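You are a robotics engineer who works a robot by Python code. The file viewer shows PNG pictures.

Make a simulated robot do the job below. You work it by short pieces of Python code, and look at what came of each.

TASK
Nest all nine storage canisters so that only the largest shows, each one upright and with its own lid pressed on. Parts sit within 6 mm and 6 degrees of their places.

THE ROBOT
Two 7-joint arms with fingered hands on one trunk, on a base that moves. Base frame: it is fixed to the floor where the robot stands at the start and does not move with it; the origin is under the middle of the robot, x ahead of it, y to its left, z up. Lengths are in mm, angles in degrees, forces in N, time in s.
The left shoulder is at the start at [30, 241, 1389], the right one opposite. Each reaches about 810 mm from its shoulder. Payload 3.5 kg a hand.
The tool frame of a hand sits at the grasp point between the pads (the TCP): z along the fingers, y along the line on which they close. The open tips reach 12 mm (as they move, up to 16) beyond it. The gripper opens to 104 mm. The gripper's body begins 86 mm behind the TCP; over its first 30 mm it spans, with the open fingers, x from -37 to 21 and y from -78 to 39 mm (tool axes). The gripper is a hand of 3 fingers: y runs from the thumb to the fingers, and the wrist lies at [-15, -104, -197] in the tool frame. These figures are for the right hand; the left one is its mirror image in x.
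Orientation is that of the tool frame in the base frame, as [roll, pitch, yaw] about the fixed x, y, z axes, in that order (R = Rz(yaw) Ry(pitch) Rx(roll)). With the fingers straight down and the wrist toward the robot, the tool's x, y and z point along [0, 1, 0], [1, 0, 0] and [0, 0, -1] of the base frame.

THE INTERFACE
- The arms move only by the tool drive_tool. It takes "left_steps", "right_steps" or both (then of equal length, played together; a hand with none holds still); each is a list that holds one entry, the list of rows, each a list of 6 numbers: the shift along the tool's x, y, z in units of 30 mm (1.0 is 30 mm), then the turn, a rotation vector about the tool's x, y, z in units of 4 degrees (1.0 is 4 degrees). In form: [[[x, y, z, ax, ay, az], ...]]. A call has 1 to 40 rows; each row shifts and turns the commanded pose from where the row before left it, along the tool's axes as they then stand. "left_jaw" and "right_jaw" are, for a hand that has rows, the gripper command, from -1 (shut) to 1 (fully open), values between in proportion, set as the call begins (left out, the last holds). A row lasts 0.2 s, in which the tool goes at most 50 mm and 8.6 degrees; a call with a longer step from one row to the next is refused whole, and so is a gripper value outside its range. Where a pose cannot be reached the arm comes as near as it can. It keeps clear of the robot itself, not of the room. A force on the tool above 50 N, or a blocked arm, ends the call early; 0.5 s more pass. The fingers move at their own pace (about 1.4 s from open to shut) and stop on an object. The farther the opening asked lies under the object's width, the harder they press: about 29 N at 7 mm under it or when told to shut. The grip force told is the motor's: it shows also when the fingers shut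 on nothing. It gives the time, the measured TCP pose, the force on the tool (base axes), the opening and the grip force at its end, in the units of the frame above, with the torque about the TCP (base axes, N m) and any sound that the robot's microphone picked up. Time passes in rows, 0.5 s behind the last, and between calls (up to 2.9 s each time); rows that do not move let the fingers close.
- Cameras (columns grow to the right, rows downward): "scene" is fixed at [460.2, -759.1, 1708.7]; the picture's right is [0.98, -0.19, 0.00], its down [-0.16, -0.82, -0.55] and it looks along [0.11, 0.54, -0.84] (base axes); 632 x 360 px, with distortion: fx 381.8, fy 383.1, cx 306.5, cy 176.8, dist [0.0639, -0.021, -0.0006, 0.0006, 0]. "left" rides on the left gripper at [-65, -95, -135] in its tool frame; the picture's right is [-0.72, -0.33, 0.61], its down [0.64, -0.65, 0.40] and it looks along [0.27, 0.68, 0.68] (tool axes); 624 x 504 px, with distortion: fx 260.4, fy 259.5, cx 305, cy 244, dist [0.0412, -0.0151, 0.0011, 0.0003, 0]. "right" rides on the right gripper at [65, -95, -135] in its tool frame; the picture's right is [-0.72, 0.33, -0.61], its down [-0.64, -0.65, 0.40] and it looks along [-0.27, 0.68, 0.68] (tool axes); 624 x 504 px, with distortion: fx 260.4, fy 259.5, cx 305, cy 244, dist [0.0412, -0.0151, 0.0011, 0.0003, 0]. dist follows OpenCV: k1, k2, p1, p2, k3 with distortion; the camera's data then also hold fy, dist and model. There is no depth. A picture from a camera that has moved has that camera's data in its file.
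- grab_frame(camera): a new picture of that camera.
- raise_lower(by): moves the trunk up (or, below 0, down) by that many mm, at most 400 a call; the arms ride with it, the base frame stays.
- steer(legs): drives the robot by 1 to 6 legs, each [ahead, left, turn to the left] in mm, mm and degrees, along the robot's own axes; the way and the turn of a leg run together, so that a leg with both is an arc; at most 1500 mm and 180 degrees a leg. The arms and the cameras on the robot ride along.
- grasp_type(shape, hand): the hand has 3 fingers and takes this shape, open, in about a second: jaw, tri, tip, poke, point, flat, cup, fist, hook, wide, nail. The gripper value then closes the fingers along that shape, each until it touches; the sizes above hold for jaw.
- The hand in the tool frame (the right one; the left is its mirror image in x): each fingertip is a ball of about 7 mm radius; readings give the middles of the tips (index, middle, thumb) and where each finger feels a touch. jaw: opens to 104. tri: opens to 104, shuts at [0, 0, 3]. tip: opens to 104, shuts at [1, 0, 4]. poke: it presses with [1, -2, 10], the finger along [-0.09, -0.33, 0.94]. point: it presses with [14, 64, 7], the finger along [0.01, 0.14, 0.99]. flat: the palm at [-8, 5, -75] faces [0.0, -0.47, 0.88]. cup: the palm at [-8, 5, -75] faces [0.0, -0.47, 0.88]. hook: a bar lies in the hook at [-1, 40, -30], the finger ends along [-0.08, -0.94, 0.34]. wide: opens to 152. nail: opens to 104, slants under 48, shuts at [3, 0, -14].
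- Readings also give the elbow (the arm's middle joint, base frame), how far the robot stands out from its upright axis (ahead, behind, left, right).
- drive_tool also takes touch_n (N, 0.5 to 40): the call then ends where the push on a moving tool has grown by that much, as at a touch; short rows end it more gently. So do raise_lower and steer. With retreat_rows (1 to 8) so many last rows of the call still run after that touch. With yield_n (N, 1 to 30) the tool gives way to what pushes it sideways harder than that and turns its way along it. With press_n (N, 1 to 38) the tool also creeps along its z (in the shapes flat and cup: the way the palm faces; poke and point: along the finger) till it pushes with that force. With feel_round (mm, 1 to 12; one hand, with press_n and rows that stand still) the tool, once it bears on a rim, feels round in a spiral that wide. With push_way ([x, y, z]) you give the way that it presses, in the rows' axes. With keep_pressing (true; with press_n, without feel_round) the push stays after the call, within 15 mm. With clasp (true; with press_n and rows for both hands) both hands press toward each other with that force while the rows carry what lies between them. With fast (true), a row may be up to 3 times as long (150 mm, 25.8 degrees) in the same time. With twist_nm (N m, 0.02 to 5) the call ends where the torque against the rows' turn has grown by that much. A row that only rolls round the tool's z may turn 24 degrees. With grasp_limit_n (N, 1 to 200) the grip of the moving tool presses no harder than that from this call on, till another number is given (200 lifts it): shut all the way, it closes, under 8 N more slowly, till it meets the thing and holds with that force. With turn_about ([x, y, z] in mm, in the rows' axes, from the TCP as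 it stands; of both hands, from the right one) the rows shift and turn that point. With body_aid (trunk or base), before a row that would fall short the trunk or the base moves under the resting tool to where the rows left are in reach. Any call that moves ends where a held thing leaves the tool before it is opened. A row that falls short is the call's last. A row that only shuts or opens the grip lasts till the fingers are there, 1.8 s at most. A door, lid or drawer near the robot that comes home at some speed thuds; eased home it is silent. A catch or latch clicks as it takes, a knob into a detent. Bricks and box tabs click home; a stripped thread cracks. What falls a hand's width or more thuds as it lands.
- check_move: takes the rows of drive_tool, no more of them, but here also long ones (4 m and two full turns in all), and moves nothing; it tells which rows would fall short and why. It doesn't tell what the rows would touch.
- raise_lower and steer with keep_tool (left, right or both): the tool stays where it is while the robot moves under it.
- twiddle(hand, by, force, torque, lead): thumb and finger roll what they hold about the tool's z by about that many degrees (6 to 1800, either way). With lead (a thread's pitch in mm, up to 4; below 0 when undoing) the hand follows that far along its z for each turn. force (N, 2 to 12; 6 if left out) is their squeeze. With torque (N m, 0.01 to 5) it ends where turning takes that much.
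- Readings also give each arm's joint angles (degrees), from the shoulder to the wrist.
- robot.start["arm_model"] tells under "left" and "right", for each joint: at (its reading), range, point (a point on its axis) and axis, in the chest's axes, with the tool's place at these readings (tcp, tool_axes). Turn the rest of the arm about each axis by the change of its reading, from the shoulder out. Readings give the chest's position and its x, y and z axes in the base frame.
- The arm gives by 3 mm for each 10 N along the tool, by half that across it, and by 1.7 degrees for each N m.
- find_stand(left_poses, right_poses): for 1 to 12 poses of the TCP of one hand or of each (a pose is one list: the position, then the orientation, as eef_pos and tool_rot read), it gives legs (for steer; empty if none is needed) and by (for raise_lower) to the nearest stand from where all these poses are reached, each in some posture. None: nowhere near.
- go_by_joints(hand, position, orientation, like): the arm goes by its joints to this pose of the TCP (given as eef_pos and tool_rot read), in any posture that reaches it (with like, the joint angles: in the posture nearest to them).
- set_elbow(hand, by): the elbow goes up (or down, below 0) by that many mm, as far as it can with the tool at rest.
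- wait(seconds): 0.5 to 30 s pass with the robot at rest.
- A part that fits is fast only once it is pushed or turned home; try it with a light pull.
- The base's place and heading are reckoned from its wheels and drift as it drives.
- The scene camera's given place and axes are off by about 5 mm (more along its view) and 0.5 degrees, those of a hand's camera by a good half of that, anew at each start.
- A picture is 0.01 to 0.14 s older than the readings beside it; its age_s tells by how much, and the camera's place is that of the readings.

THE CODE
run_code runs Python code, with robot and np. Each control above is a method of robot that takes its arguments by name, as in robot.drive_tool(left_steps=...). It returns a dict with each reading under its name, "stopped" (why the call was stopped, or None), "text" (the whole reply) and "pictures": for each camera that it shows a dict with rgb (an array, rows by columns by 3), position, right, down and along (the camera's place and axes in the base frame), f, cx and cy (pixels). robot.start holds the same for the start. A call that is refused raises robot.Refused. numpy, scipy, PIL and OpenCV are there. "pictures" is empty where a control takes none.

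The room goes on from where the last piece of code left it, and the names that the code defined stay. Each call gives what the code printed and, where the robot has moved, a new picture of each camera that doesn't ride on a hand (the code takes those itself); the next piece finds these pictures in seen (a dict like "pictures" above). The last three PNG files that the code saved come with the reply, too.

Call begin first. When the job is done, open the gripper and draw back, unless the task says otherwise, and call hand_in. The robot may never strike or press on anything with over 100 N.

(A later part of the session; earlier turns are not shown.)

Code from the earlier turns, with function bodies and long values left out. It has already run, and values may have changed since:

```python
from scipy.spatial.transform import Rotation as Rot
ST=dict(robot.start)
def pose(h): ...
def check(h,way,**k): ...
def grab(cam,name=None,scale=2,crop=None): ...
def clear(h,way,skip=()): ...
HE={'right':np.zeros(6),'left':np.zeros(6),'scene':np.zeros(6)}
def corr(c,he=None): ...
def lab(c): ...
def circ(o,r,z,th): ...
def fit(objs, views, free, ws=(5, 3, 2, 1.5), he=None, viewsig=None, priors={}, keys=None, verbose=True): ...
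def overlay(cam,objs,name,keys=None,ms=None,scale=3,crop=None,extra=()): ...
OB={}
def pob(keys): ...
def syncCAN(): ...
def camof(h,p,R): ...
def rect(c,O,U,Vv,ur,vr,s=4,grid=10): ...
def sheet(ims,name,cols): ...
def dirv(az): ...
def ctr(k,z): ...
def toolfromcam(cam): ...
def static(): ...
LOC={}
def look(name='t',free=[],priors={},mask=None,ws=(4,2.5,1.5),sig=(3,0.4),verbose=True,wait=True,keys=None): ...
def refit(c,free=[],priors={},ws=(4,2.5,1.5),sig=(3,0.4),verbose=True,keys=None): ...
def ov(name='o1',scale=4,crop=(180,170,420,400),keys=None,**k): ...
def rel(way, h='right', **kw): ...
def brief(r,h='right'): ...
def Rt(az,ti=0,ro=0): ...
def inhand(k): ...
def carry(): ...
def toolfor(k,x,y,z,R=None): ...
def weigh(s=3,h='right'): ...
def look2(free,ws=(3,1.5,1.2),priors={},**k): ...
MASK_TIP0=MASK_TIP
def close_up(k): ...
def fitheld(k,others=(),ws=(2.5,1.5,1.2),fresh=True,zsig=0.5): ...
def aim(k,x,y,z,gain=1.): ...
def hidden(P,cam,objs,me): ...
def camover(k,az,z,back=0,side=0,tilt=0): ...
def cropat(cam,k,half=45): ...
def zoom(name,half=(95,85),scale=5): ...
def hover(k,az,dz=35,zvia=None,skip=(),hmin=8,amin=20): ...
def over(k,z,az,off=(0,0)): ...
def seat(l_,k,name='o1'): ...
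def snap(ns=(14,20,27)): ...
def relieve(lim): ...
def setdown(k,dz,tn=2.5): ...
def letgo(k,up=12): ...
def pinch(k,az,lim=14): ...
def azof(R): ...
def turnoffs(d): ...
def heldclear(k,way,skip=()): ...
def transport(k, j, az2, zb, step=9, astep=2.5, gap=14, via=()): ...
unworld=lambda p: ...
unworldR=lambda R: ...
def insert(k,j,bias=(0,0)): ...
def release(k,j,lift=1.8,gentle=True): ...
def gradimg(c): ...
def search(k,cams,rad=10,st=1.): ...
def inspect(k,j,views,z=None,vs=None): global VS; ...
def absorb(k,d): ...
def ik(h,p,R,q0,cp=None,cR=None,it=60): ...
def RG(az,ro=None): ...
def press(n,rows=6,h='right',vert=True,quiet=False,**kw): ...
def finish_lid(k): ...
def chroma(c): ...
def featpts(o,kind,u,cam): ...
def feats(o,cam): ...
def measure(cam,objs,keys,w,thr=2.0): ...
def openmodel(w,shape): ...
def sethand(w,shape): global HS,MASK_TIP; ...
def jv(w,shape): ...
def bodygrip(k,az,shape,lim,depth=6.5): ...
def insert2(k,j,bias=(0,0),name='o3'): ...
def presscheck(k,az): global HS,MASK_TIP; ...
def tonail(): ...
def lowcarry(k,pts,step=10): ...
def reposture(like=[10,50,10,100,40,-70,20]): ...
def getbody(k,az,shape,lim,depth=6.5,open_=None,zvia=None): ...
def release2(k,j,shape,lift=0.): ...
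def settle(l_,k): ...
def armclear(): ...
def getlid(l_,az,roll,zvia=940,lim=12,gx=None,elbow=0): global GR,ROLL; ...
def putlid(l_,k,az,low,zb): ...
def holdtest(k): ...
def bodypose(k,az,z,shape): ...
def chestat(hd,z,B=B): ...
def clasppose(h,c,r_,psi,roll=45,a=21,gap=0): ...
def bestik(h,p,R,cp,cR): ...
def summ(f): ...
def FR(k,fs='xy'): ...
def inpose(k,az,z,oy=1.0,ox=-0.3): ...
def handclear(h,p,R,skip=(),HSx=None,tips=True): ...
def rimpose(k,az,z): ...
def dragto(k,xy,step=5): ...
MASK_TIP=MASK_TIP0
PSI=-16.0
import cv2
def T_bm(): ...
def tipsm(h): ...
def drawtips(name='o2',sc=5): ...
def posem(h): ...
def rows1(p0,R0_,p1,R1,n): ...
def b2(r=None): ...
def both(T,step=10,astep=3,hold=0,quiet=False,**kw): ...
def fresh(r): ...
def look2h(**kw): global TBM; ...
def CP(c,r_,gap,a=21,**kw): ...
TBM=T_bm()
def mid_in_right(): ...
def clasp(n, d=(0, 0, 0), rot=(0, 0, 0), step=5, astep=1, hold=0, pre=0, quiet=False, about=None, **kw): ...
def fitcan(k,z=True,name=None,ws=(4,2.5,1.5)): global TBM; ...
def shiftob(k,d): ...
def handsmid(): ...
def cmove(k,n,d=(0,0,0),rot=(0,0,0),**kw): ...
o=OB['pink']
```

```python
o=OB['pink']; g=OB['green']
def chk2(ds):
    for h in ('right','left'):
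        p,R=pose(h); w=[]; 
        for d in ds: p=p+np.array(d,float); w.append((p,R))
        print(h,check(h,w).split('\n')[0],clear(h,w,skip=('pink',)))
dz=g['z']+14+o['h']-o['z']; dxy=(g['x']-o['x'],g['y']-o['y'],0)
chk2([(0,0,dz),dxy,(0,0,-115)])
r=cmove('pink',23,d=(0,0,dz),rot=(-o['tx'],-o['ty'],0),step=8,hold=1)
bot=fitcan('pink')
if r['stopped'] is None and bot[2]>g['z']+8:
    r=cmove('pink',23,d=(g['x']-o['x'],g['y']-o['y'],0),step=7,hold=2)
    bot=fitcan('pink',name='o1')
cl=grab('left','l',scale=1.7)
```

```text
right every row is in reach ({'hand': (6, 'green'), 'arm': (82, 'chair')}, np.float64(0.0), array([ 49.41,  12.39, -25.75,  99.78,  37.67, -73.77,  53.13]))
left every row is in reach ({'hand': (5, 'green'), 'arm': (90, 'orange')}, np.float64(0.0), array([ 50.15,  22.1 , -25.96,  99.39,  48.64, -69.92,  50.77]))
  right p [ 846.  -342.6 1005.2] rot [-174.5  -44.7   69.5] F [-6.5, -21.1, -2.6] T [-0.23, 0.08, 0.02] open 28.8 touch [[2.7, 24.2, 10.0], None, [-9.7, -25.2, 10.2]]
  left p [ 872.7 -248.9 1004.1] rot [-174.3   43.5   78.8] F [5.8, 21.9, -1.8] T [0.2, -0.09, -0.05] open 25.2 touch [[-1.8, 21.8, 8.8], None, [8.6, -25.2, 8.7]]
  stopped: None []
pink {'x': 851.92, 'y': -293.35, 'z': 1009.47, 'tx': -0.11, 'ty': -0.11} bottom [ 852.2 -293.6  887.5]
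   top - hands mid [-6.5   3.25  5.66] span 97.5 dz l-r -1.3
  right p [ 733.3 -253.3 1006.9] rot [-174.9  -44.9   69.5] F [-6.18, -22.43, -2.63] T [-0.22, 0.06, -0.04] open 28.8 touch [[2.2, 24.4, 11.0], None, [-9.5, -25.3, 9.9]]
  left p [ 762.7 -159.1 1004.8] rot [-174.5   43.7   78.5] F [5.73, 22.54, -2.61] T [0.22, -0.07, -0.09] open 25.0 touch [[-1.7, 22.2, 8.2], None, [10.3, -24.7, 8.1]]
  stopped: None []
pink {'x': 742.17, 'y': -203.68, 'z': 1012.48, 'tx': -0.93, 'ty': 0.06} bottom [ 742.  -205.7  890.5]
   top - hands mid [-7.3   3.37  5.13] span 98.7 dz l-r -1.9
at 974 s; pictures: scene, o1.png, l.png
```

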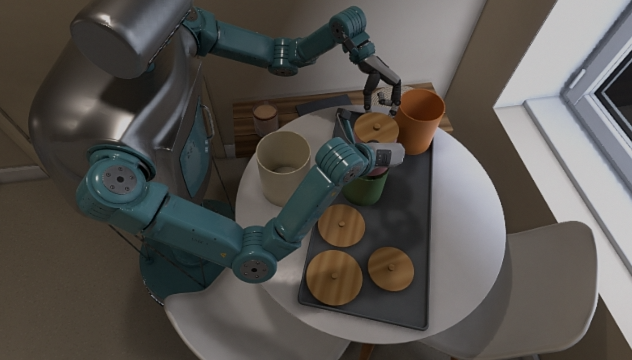

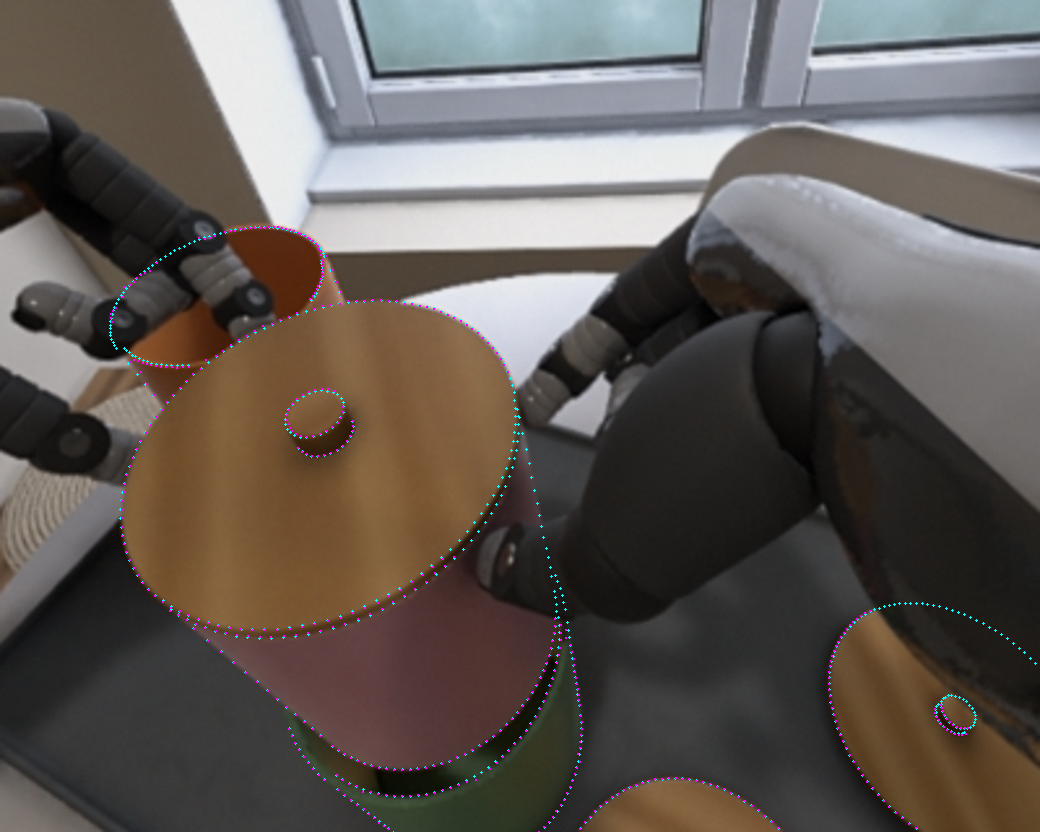

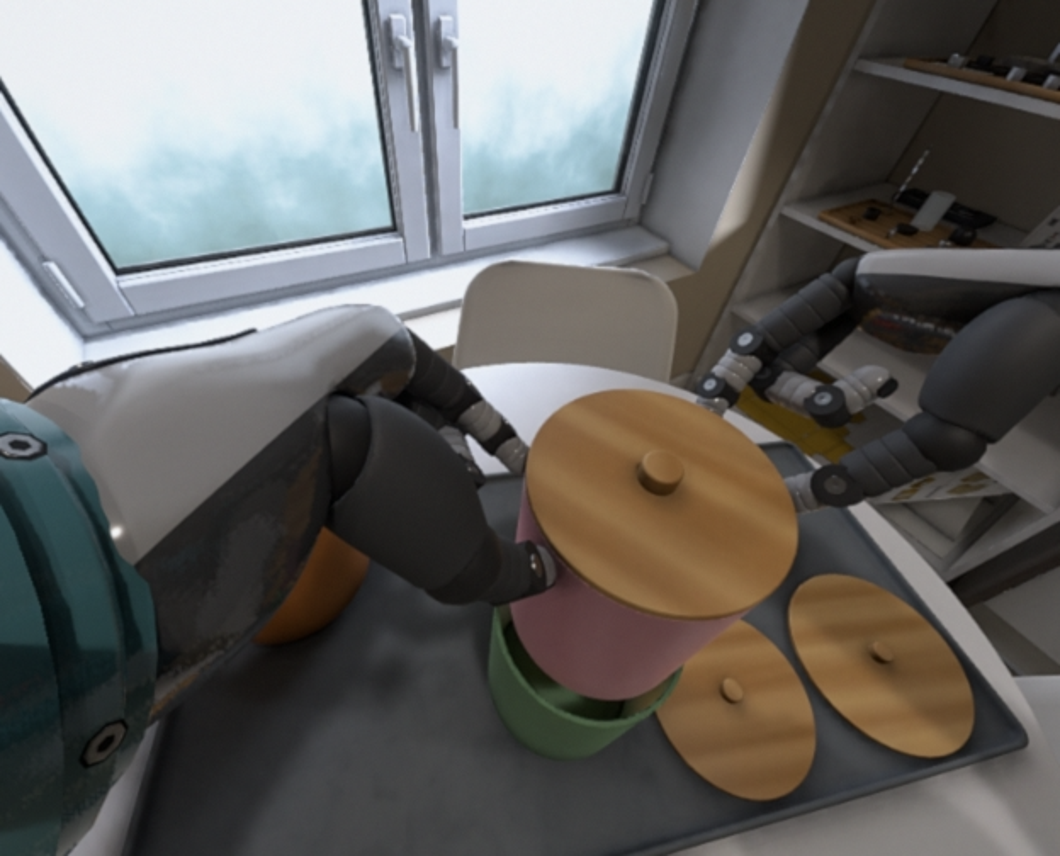

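```python
def align(k,j,zb,n,bias=(0,0),step=3,hold=2,gain=1.0,**kw):
    o=OB[k]; g=OB[j]; rot=np.array([-o['tx'],-o['ty'],0])*gain
    m0=handsmid(); top=np.array([o['x'],o['y'],o['z']]); t=m0+Rot.from_rotvec(np.radians(rot)).as_matrix()@(top-m0)
    d=np.array([g['x']+bias[0],g['y']+bias[1],g['z']+zb+o['h']])-t
    return cmove(k,n,d=d,rot=rot,step=step,astep=0.5,hold=hold,**kw)
r=align('pink','green',5,23)
bot=fitcan('pink',name='o1'); print('bottom - green',bot-ctr('green',OB['green']['z']))
refit(LOC['raw'],free=FR('pink',('x','y','z','tx','ty'))+FR('green','xy'),ws=(2,1.5),verbose=False); print({f:round(float(OB['pink'][f]),2) for f in ('x','y','z','tx','ty')},OB['green']['x'],OB['green']['y']); TBM=T_bm()
cl=grab('left','l',scale=4,crop=(250,200,500,470))
```

```text
right p [ 734.1 -253.6  995. ] rot [-174.1  -45.5   69.1] F [-6.62, -22.26, -2.73] T [-0.22, 0.04, 0.06] open 28.8 touch [[1.9, 23.9, 10.1], None, [-9.5, -25.4, 9.7]]
  left p [ 763.2 -158.5  995.3] rot [-173.8   42.5   79.1] F [5.99, 22.21, -2.23] T [0.18, -0.12, -0.07] open 25.0 touch [[-1.6, 22.0, 8.0], None, [8.2, -24.5, 8.2]]
  stopped: None []
pink {'x': 741.23, 'y': -201.72, 'z': 999.23, 'tx': -0.58, 'ty': 0.33} bottom [ 740.5 -203.   877.2]
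   top - hands mid [-7.26  3.13  4.33] span 99.4 dz l-r 0.0
bottom - green [-0.48 -0.56  3.94]
{'x': 740.71, 'y': -202.18, 'z': 998.55, 'tx': -0.62, 'ty': 0.21} 740.8713333303377 -198.45416771938648
at 977 s; pictures: scene, o1.png, l.png
```

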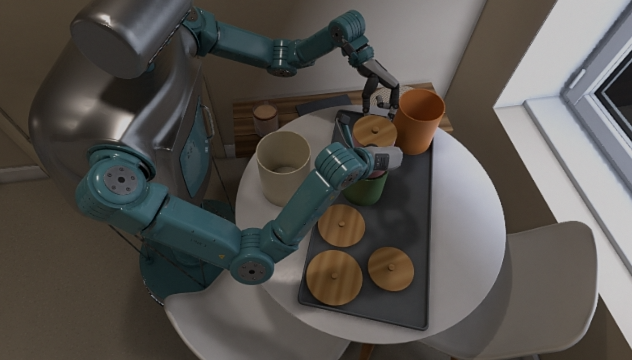

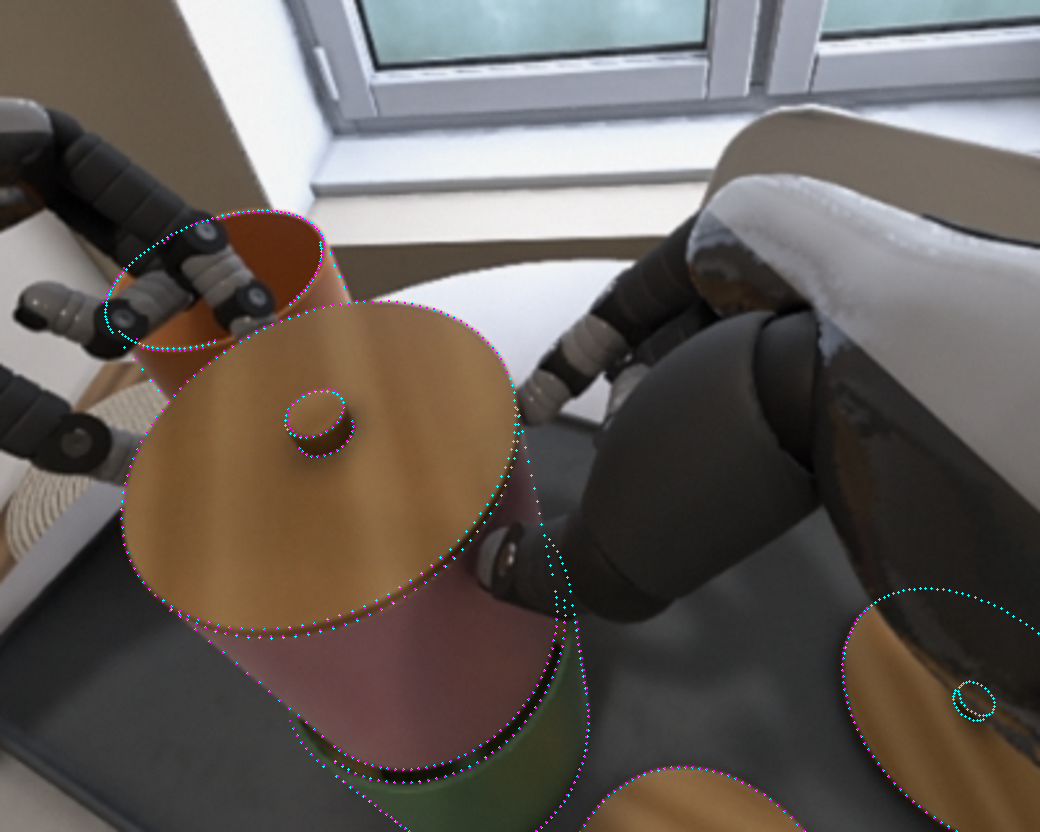

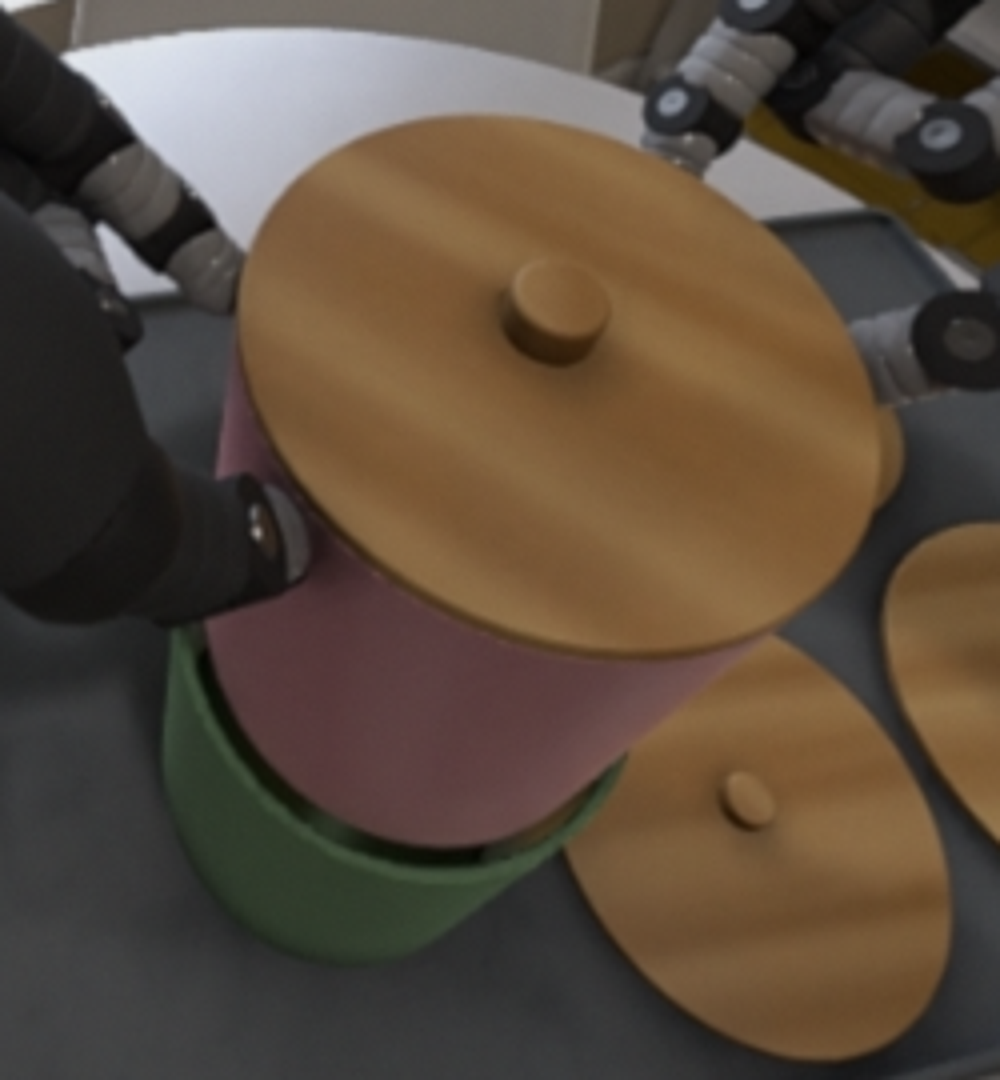

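```python
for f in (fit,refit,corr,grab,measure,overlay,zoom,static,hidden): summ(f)
print(HE, type(MASK_TIP), MASK_TIP.shape, MASK_TIP.dtype, MASK_TIP.mean(), LOC['raw'].keys(), LOC['cam'].keys())
OB['green'].update(x=741.0,y=-202.4)
refit(LOC['raw'],free=FR('pink',('x','y','z','tx','ty')),ws=(2,1.5),verbose=True)
overlay(LOC['cam'],OB,'o1',ms=LOC['M'],scale=8,crop=(205,330,345,440),keys=['pink','green'])
```

```text
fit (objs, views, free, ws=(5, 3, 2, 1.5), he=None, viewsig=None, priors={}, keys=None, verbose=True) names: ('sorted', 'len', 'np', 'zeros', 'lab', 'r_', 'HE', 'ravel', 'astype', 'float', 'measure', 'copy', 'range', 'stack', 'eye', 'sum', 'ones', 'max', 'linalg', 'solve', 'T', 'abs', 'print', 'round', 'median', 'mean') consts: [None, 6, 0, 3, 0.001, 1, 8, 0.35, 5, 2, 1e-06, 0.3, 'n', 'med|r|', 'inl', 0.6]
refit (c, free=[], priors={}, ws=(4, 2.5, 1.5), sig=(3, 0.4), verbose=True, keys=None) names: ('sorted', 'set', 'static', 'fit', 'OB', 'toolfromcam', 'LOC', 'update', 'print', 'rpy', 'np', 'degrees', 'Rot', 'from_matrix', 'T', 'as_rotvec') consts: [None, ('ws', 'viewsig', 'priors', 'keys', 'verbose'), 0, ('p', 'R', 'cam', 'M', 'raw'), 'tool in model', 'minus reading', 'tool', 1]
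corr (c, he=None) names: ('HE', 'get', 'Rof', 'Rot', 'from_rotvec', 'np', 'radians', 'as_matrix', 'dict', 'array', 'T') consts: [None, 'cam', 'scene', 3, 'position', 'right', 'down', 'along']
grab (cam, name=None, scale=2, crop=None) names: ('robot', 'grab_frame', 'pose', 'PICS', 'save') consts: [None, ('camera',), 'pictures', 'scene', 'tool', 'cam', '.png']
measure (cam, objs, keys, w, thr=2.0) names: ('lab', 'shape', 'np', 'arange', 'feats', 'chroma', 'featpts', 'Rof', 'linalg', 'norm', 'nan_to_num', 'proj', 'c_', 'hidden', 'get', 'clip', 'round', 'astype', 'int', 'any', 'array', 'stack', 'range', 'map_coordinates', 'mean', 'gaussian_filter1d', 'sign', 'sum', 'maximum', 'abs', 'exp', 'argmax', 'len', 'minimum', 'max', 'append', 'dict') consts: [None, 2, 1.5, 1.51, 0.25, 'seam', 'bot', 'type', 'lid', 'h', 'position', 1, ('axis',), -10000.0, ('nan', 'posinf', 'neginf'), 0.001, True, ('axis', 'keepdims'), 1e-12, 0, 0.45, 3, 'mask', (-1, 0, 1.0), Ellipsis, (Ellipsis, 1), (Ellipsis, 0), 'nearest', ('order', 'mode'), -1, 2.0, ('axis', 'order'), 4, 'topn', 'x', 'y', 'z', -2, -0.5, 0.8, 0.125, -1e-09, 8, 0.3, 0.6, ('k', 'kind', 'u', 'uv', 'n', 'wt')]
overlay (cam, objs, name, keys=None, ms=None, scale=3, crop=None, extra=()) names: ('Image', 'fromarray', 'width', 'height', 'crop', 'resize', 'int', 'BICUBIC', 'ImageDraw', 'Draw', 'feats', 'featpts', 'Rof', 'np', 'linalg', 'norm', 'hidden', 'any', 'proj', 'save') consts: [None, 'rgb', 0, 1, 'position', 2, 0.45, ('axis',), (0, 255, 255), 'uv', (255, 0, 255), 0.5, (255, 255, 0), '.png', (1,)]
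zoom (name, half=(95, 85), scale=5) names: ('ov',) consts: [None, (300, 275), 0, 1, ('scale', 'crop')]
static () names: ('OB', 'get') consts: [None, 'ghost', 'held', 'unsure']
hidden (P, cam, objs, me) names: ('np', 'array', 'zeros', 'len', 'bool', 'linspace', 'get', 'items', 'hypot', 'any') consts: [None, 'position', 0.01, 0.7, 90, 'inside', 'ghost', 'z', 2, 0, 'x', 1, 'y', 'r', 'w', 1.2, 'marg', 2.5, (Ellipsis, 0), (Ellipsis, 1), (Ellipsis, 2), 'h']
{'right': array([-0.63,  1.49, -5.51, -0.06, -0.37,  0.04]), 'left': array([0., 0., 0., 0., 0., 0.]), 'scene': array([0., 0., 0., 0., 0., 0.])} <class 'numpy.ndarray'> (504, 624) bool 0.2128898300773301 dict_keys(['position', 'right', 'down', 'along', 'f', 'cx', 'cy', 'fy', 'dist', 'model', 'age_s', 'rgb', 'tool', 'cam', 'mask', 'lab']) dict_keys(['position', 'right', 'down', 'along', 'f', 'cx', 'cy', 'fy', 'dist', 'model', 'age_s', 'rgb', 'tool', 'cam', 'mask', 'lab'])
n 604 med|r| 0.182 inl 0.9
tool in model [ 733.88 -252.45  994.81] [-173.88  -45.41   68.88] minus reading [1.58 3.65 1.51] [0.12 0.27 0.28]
at 977 s; pictures: o1.png
```

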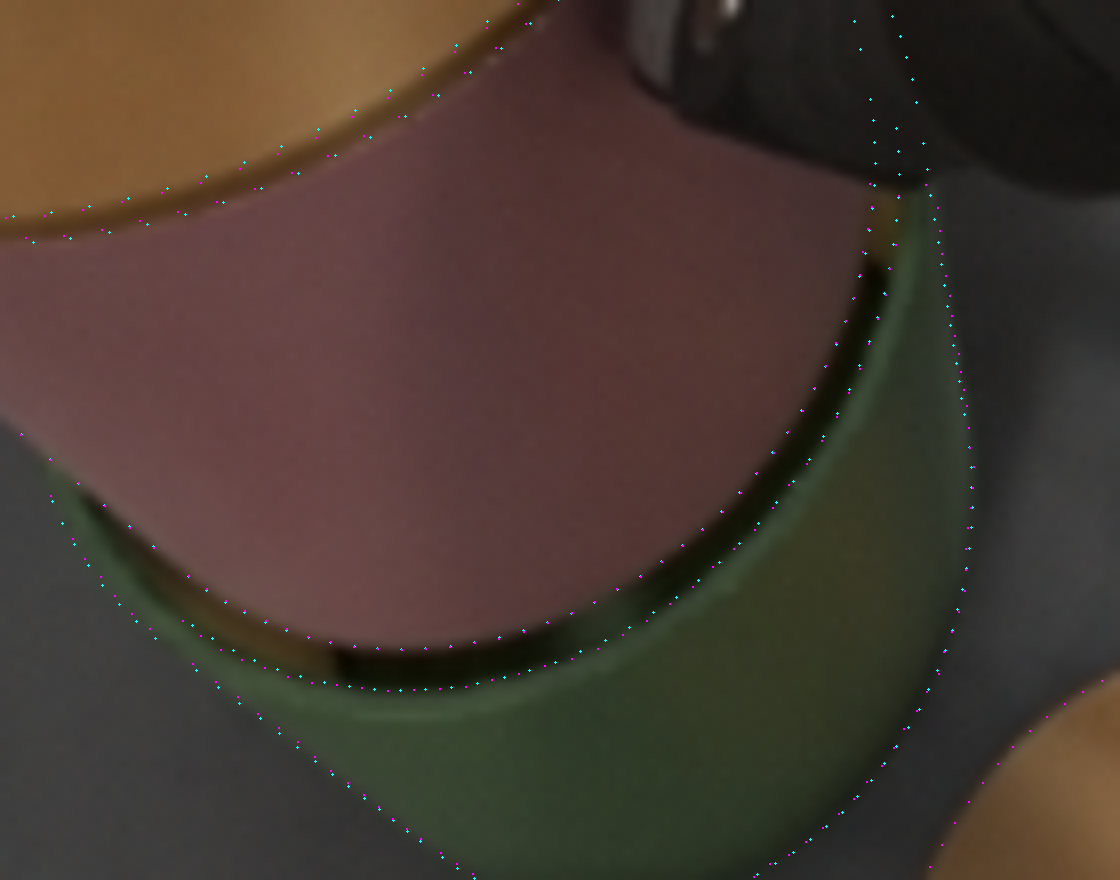

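```python
ML=np.zeros_like(MASK_TIP0); uu=np.clip(610-np.arange(624),0,623); ML=MASK_TIP0[:,uu].copy()
ML=cv2.dilate(ML.astype(np.uint8),np.ones((13,13),np.uint8)).astype(bool)
def leftview():
    c=grab('left'); dR,dp=TBM
    c['position']=dR@np.array(c['position'])+dp
    for a in ('right','down','along'): c[a]=dR@np.array(c[a])
    c['mask']=ML; return c
def rightview():
    c=dict(LOC['raw']); return c
def stereo(k,free=None,name=None,ws=(5,3,2,1.5),extra=[],verbose=False):
    global TBM
    cl=leftview(); cr=rightview()
    keys=sorted(set(static())|{k})
    fr=(FR(k,('x','y','z','tx','ty')) if free is None else free)+extra
    cams,M,x=fit(OB,[cl],[],ws=(8,5,3),viewsig=(5,0.7),keys=keys,verbose=False)
    cl2=dict(cams[0]); cl2['cam']='scene'
    cr2=dict(LOC['cam']); cr2['cam']='scene'
    cams,M,x=fit(OB,[cr2,cl2],fr,ws=ws[1:],viewsig=(3,0.4),keys=keys,verbose=verbose)
    o=OB[k]; Rk=Rot.from_rotvec(np.radians([o.get('tx',0),o.get('ty',0),0])).as_matrix()
    bot=np.array([o['x'],o['y'],o['z']])-Rk[:,2]*o['h']
    print('stereo',k,{f:round(float(o.get(f,0)),2) for f in ('x','y','z','tx','ty')},'bottom',bot.round(1),'Lcam shift',(np.array(cams[1]['position'])-cl['position']).round(1),'Rcam shift',(np.array(cams[0]['position'])-cr2['position']).round(1))
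    if name: overlay(cams[1],OB,name,ms=M[1],scale=3,crop=(190,150,560,500))
    return bot,cams,M
TBM=T_bm()
bot,cams,M=stereo('pink',name='o2',verbose=True)
bot,cams,M=stereo('pink',extra=FR('green'),verbose=True); print(OB['green'])
```

```text
n 1222 med|r| 0.168 inl 0.93
stereo pink {'x': 740.8, 'y': -202.11, 'z': 998.81, 'tx': -0.34, 'ty': 0.2} bottom [ 740.4 -202.8  876.8] Lcam shift [-2.1  0.2 -3.4] Rcam shift [-0.6 -0.1 -0.6]
Traceback (most recent call last):
  File "code118", line 25, in <module>
    bot,cams,M=stereo('pink',name='o2',verbose=True)
               ~~~~~~^^^^^^^^^^^^^^^^^^^^^^^^^^^^^^^
  File "code118", line 22, in stereo
    if name: overlay(cams[1],OB,name,ms=M[1],scale=3,crop=(190,150,560,500))
             ~~~~~~~^^^^^^^^^^^^^^^^^^^^^^^^^^^^^^^^^^^^^^^^^^^^^^^^^^^^^^^^
  File "code12", line 118, in overlay
    P=featpts(objs[k],kind,u,cam);ok=(((P-cam['position'])@Rof(cam)[2])>0.45*np.linalg.norm(P-cam['position'],axis=1))&~hidden(P,cam,objs,k)
                                                                                                                        ~~~~~~^^^^^^^^^^^^^^
  File "code42", line 14, in hidden
    s_=(o['z']-P[:,2])/(C[2]-P[:,2]);X=P+(C-P)*s_[:,None];hid|=(s_>0)&(np.hypot(X[:,0]-o['x'],X[:,1]-o['y'])>o['r']-o['w']-1.2);continue
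                                                                                                                    ~^^^^^
KeyError: 'w'
at 977 s; pictures: none, as the robot has not moved
```

```python
def stereo(k,free=None,name=None,ws=(3,2,1.5),extra=[],verbose=False):
    cl=leftview()
    keys=sorted(set(static())|{k})
    fr=(FR(k,('x','y','z','tx','ty')) if free is None else free)+extra
    cams,M,x=fit(OB,[cl],[],ws=(8,5,3),viewsig=(5,0.7),keys=keys,verbose=False)
    cl2=dict(cams[0]); cl2['cam']='scene'
    cr2=dict(LOC['cam']); cr2['cam']='scene'
    cams,M,x=fit(OB,[cr2,cl2],fr,ws=ws,viewsig=(3,0.4),keys=keys,verbose=verbose)
    o=OB[k]; Rk=Rot.from_rotvec(np.radians([o.get('tx',0),o.get('ty',0),0])).as_matrix()
    bot=np.array([o['x'],o['y'],o['z']])-Rk[:,2]*o['h']
    print('stereo',k,{f:round(float(o.get(f,0)),2) for f in ('x','y','z','tx','ty')},'bottom',bot.round(1),'Lcam shift',(np.array(cams[1]['position'])-cl['position']).round(1),'Rcam shift',(np.array(cams[0]['position'])-cr2['position']).round(1))
    if name: overlay(cams[1],OB,name,keys=keys,ms=M[1],scale=3,crop=(190,150,560,500))
    return bot,cams,M
r=align('pink','green',-28,23,step=2.5,hold=2,touch_n=3)
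o=OB['pink']
bot=fitcan('pink',name='o1'); bot,cams,M=stereo('pink',name='o2')
```

```text
right p [ 734.5 -251.7  961. ] rot [-174.   -45.9   69.1] F [-6.56, -21.94, -2.79] T [-0.25, 0.06, 0.0] open 28.8 touch [[3.0, 24.1, 9.6], None, [-8.5, -25.8, 10.4]]
  left p [ 763.  -158.2  964.4] rot [-173.7   42.    79. ] F [6.45, 21.87, -2.06] T [0.19, -0.08, -0.08] open 25.1 touch [[-1.2, 21.6, 8.4], None, [10.0, -24.8, 8.3]]
  stopped: None []
pink {'x': 741.32, 'y': -202.14, 'z': 967.39, 'tx': 0.79, 'ty': -0.21} bottom [ 741.8 -200.5  845.4]
   top - hands mid [-7.07  3.74  3.33] span 97.7 dz l-r 3.5
stereo pink {'x': 741.0, 'y': -202.46, 'z': 967.3, 'tx': 0.88, 'ty': -0.16} bottom [ 741.3 -200.6  845.3] Lcam shift [-2.4  2.2 -3.2] Rcam shift [-0.3 -0.2 -0.3]
at 980 s; pictures: scene, o1.png, o2.png
```

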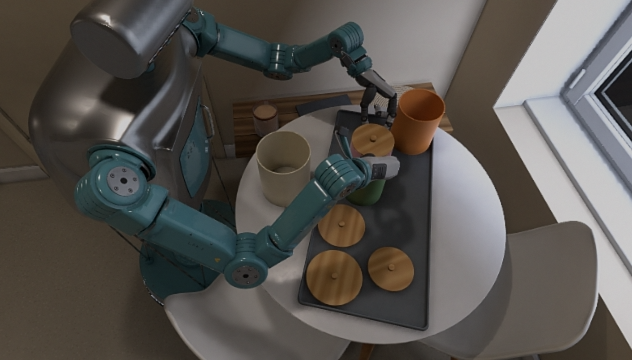

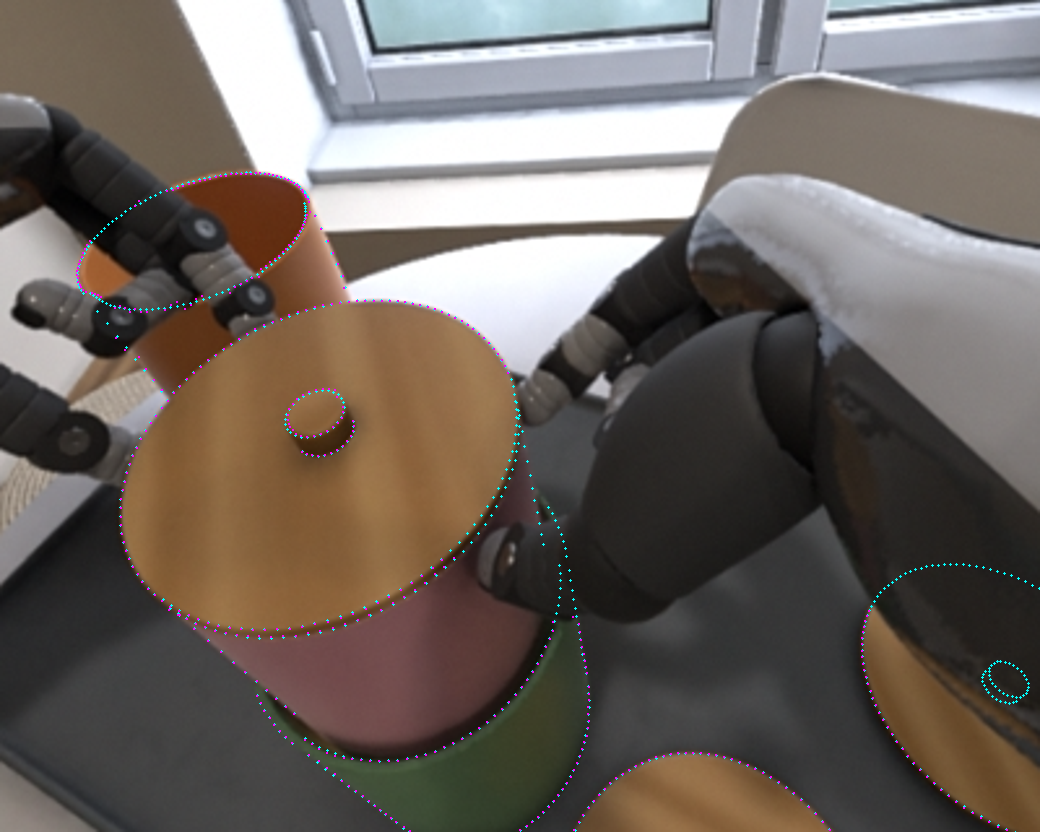

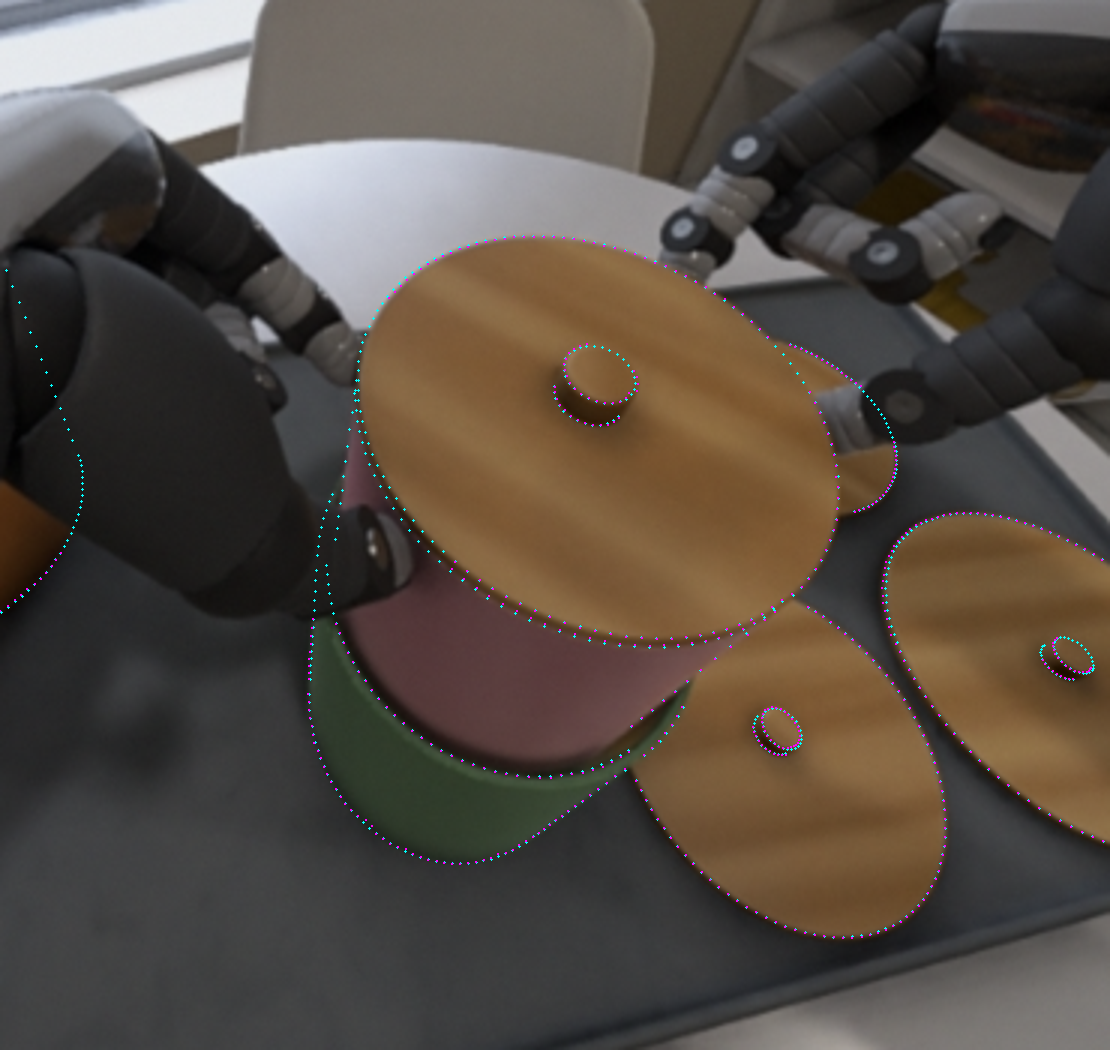

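```python
BI=(-1.0,1.0)
r=align('pink','green',-88,23,bias=BI,step=4,hold=2,touch_n=3,gain=0.7)
bot=fitcan('pink'); bot,cams,M=stereo('pink')
if r['stopped'] is None:
    r=cmove('pink',17,d=-1.5*dirv(PSI),step=0.3,hold=4)
    bot=fitcan('pink',name='o1'); bot,cams,M=stereo('pink',name='o2')
print(ST['right_fingertips'],ST['left_fingertips'])
```

```text
right p [ 734.  -250.8  905.4] rot [-174.1  -45.2   69. ] F [-6.78, -22.27, -2.81] T [-0.2, 0.04, -0.02] open 28.8 touch [[2.2, 24.4, 10.4], None, [-8.8, -24.7, 10.0]]
  left p [ 761.7 -158.1  905.3] rot [-173.9   42.4   78.7] F [6.88, 22.7, -1.82] T [0.21, -0.05, -0.03] open 25.1 touch [[-1.8, 21.9, 8.0], None, [9.4, -25.2, 8.2]]
  stopped: None []
pink {'x': 740.17, 'y': -200.0, 'z': 913.18, 'tx': 3.23, 'ty': -2.46} bottom [ 745.4 -193.1  791.5]
   top - hands mid [-6.15  5.41 10.6 ] span 96.7 dz l-r 0.3
stereo pink {'x': 739.74, 'y': -199.34, 'z': 913.02, 'tx': 1.95, 'ty': -3.8} bottom [ 747.8 -195.2  791.4] Lcam shift [ 0.7  3.9 -2.6] Rcam shift [1.  0.2 1.1]
  right p [ 728.8 -251.9  902.5] rot [-174.3  -45.7   69.4] F [-4.45, -16.53, -2.16] T [-0.17, 0.0, 0.05] open 28.8 touch [[1.5, 23.4, 10.3], None, [-8.2, -25.2, 10.9]]
  left p [ 758.6 -158.5  901.4] rot [-174.    42.8   78.4] F [4.75, 16.46, -2.46] T [0.17, -0.05, -0.11] open 28.8 touch [[-2.2, 21.2, 8.4], None, [9.6, -25.5, 8.6]]
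  stopped: None []
pink {'x': 738.86, 'y': -199.22, 'z': 912.19, 'tx': 4.93, 'ty': -6.26} bottom [ 752.2 -188.8  791.4]
   top - hands mid [-7.36  5.41  9.55] span 98.2 dz l-r -1.4
stereo pink {'x': 739.29, 'y': -198.86, 'z': 910.68, 'tx': 3.42, 'ty': -5.94} bottom [ 751.9 -191.6  789.6] Lcam shift [-2.1  2.2 -1.6] Rcam shift [ 0.3  0.6 -0.3]
[[-0.8, 23.2, 4.2], [-8.3, -3.1, -55.2], [-11.6, -21.9, 2.2]] [[0.7, 23.3, 3.6], [7.6, -4.1, -53.5], [12.0, -24.2, 1.9]]
at 988 s; pictures: scene, o1.png, o2.png
```

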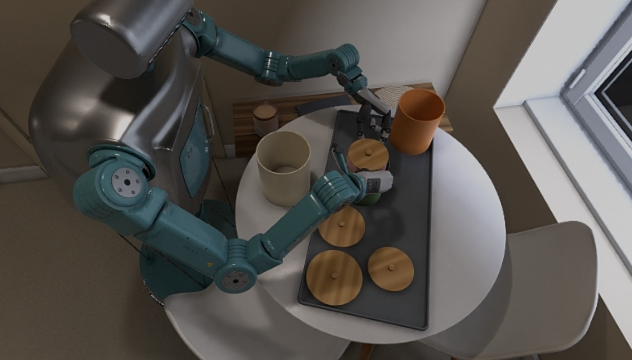

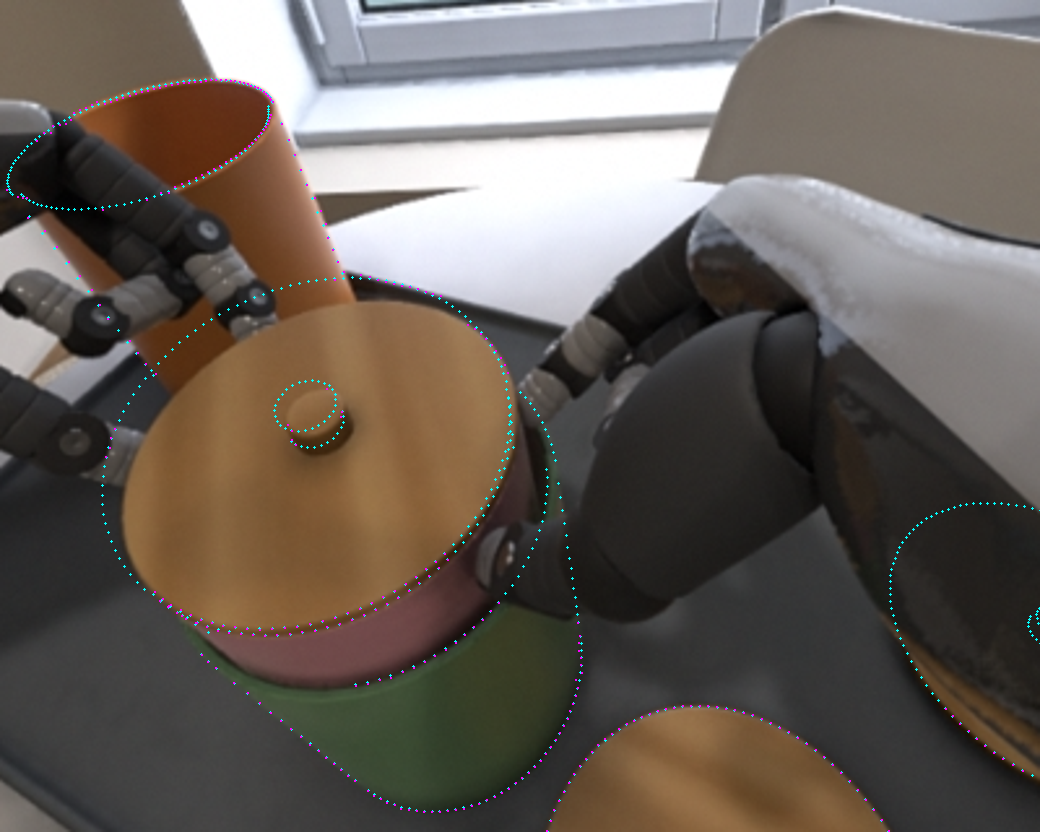

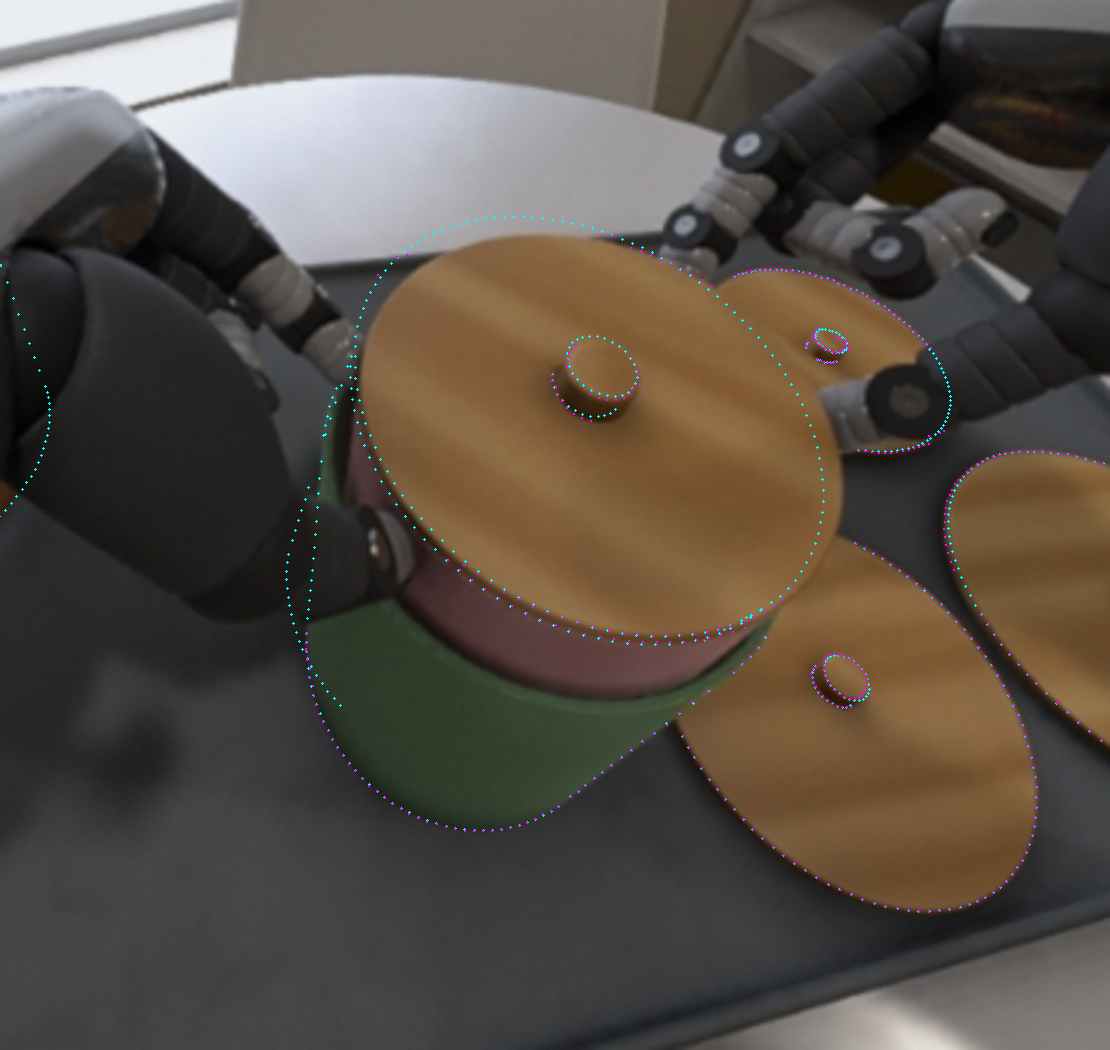

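```python
o=OB['pink']; m=handsmid(); o.update(x=m[0]-7.1,y=m[1]+3.5,z=m[2]+3.8,tx=0.,ty=0.,inside='green',only=('top','seam','ktop','kbot'))
bot=fitcan('pink',name='o1'); bot,cams,M=stereo('pink',name='o2')
print('top - green',np.array([o['x'],o['y'],o['z']])-ctr('green',OB['green']['z']))
```

```text
pink {'x': 738.87, 'y': -200.91, 'z': 908.1, 'tx': -0.64, 'ty': -0.06} bottom [ 739.  -202.3  786.1]
   top - hands mid [-7.46  3.92  5.22] span 98.2 dz l-r -1.3
stereo pink {'x': 739.07, 'y': -201.02, 'z': 907.68, 'tx': -0.44, 'ty': 0.15} bottom [ 738.7 -201.9  785.7] Lcam shift [-1.4  2.5 -1.6] Rcam shift [ 0.5  0.  -0.3]
top - green [-1.93  1.38 34.38]
at 988 s; pictures: scene, o1.png, o2.png
```

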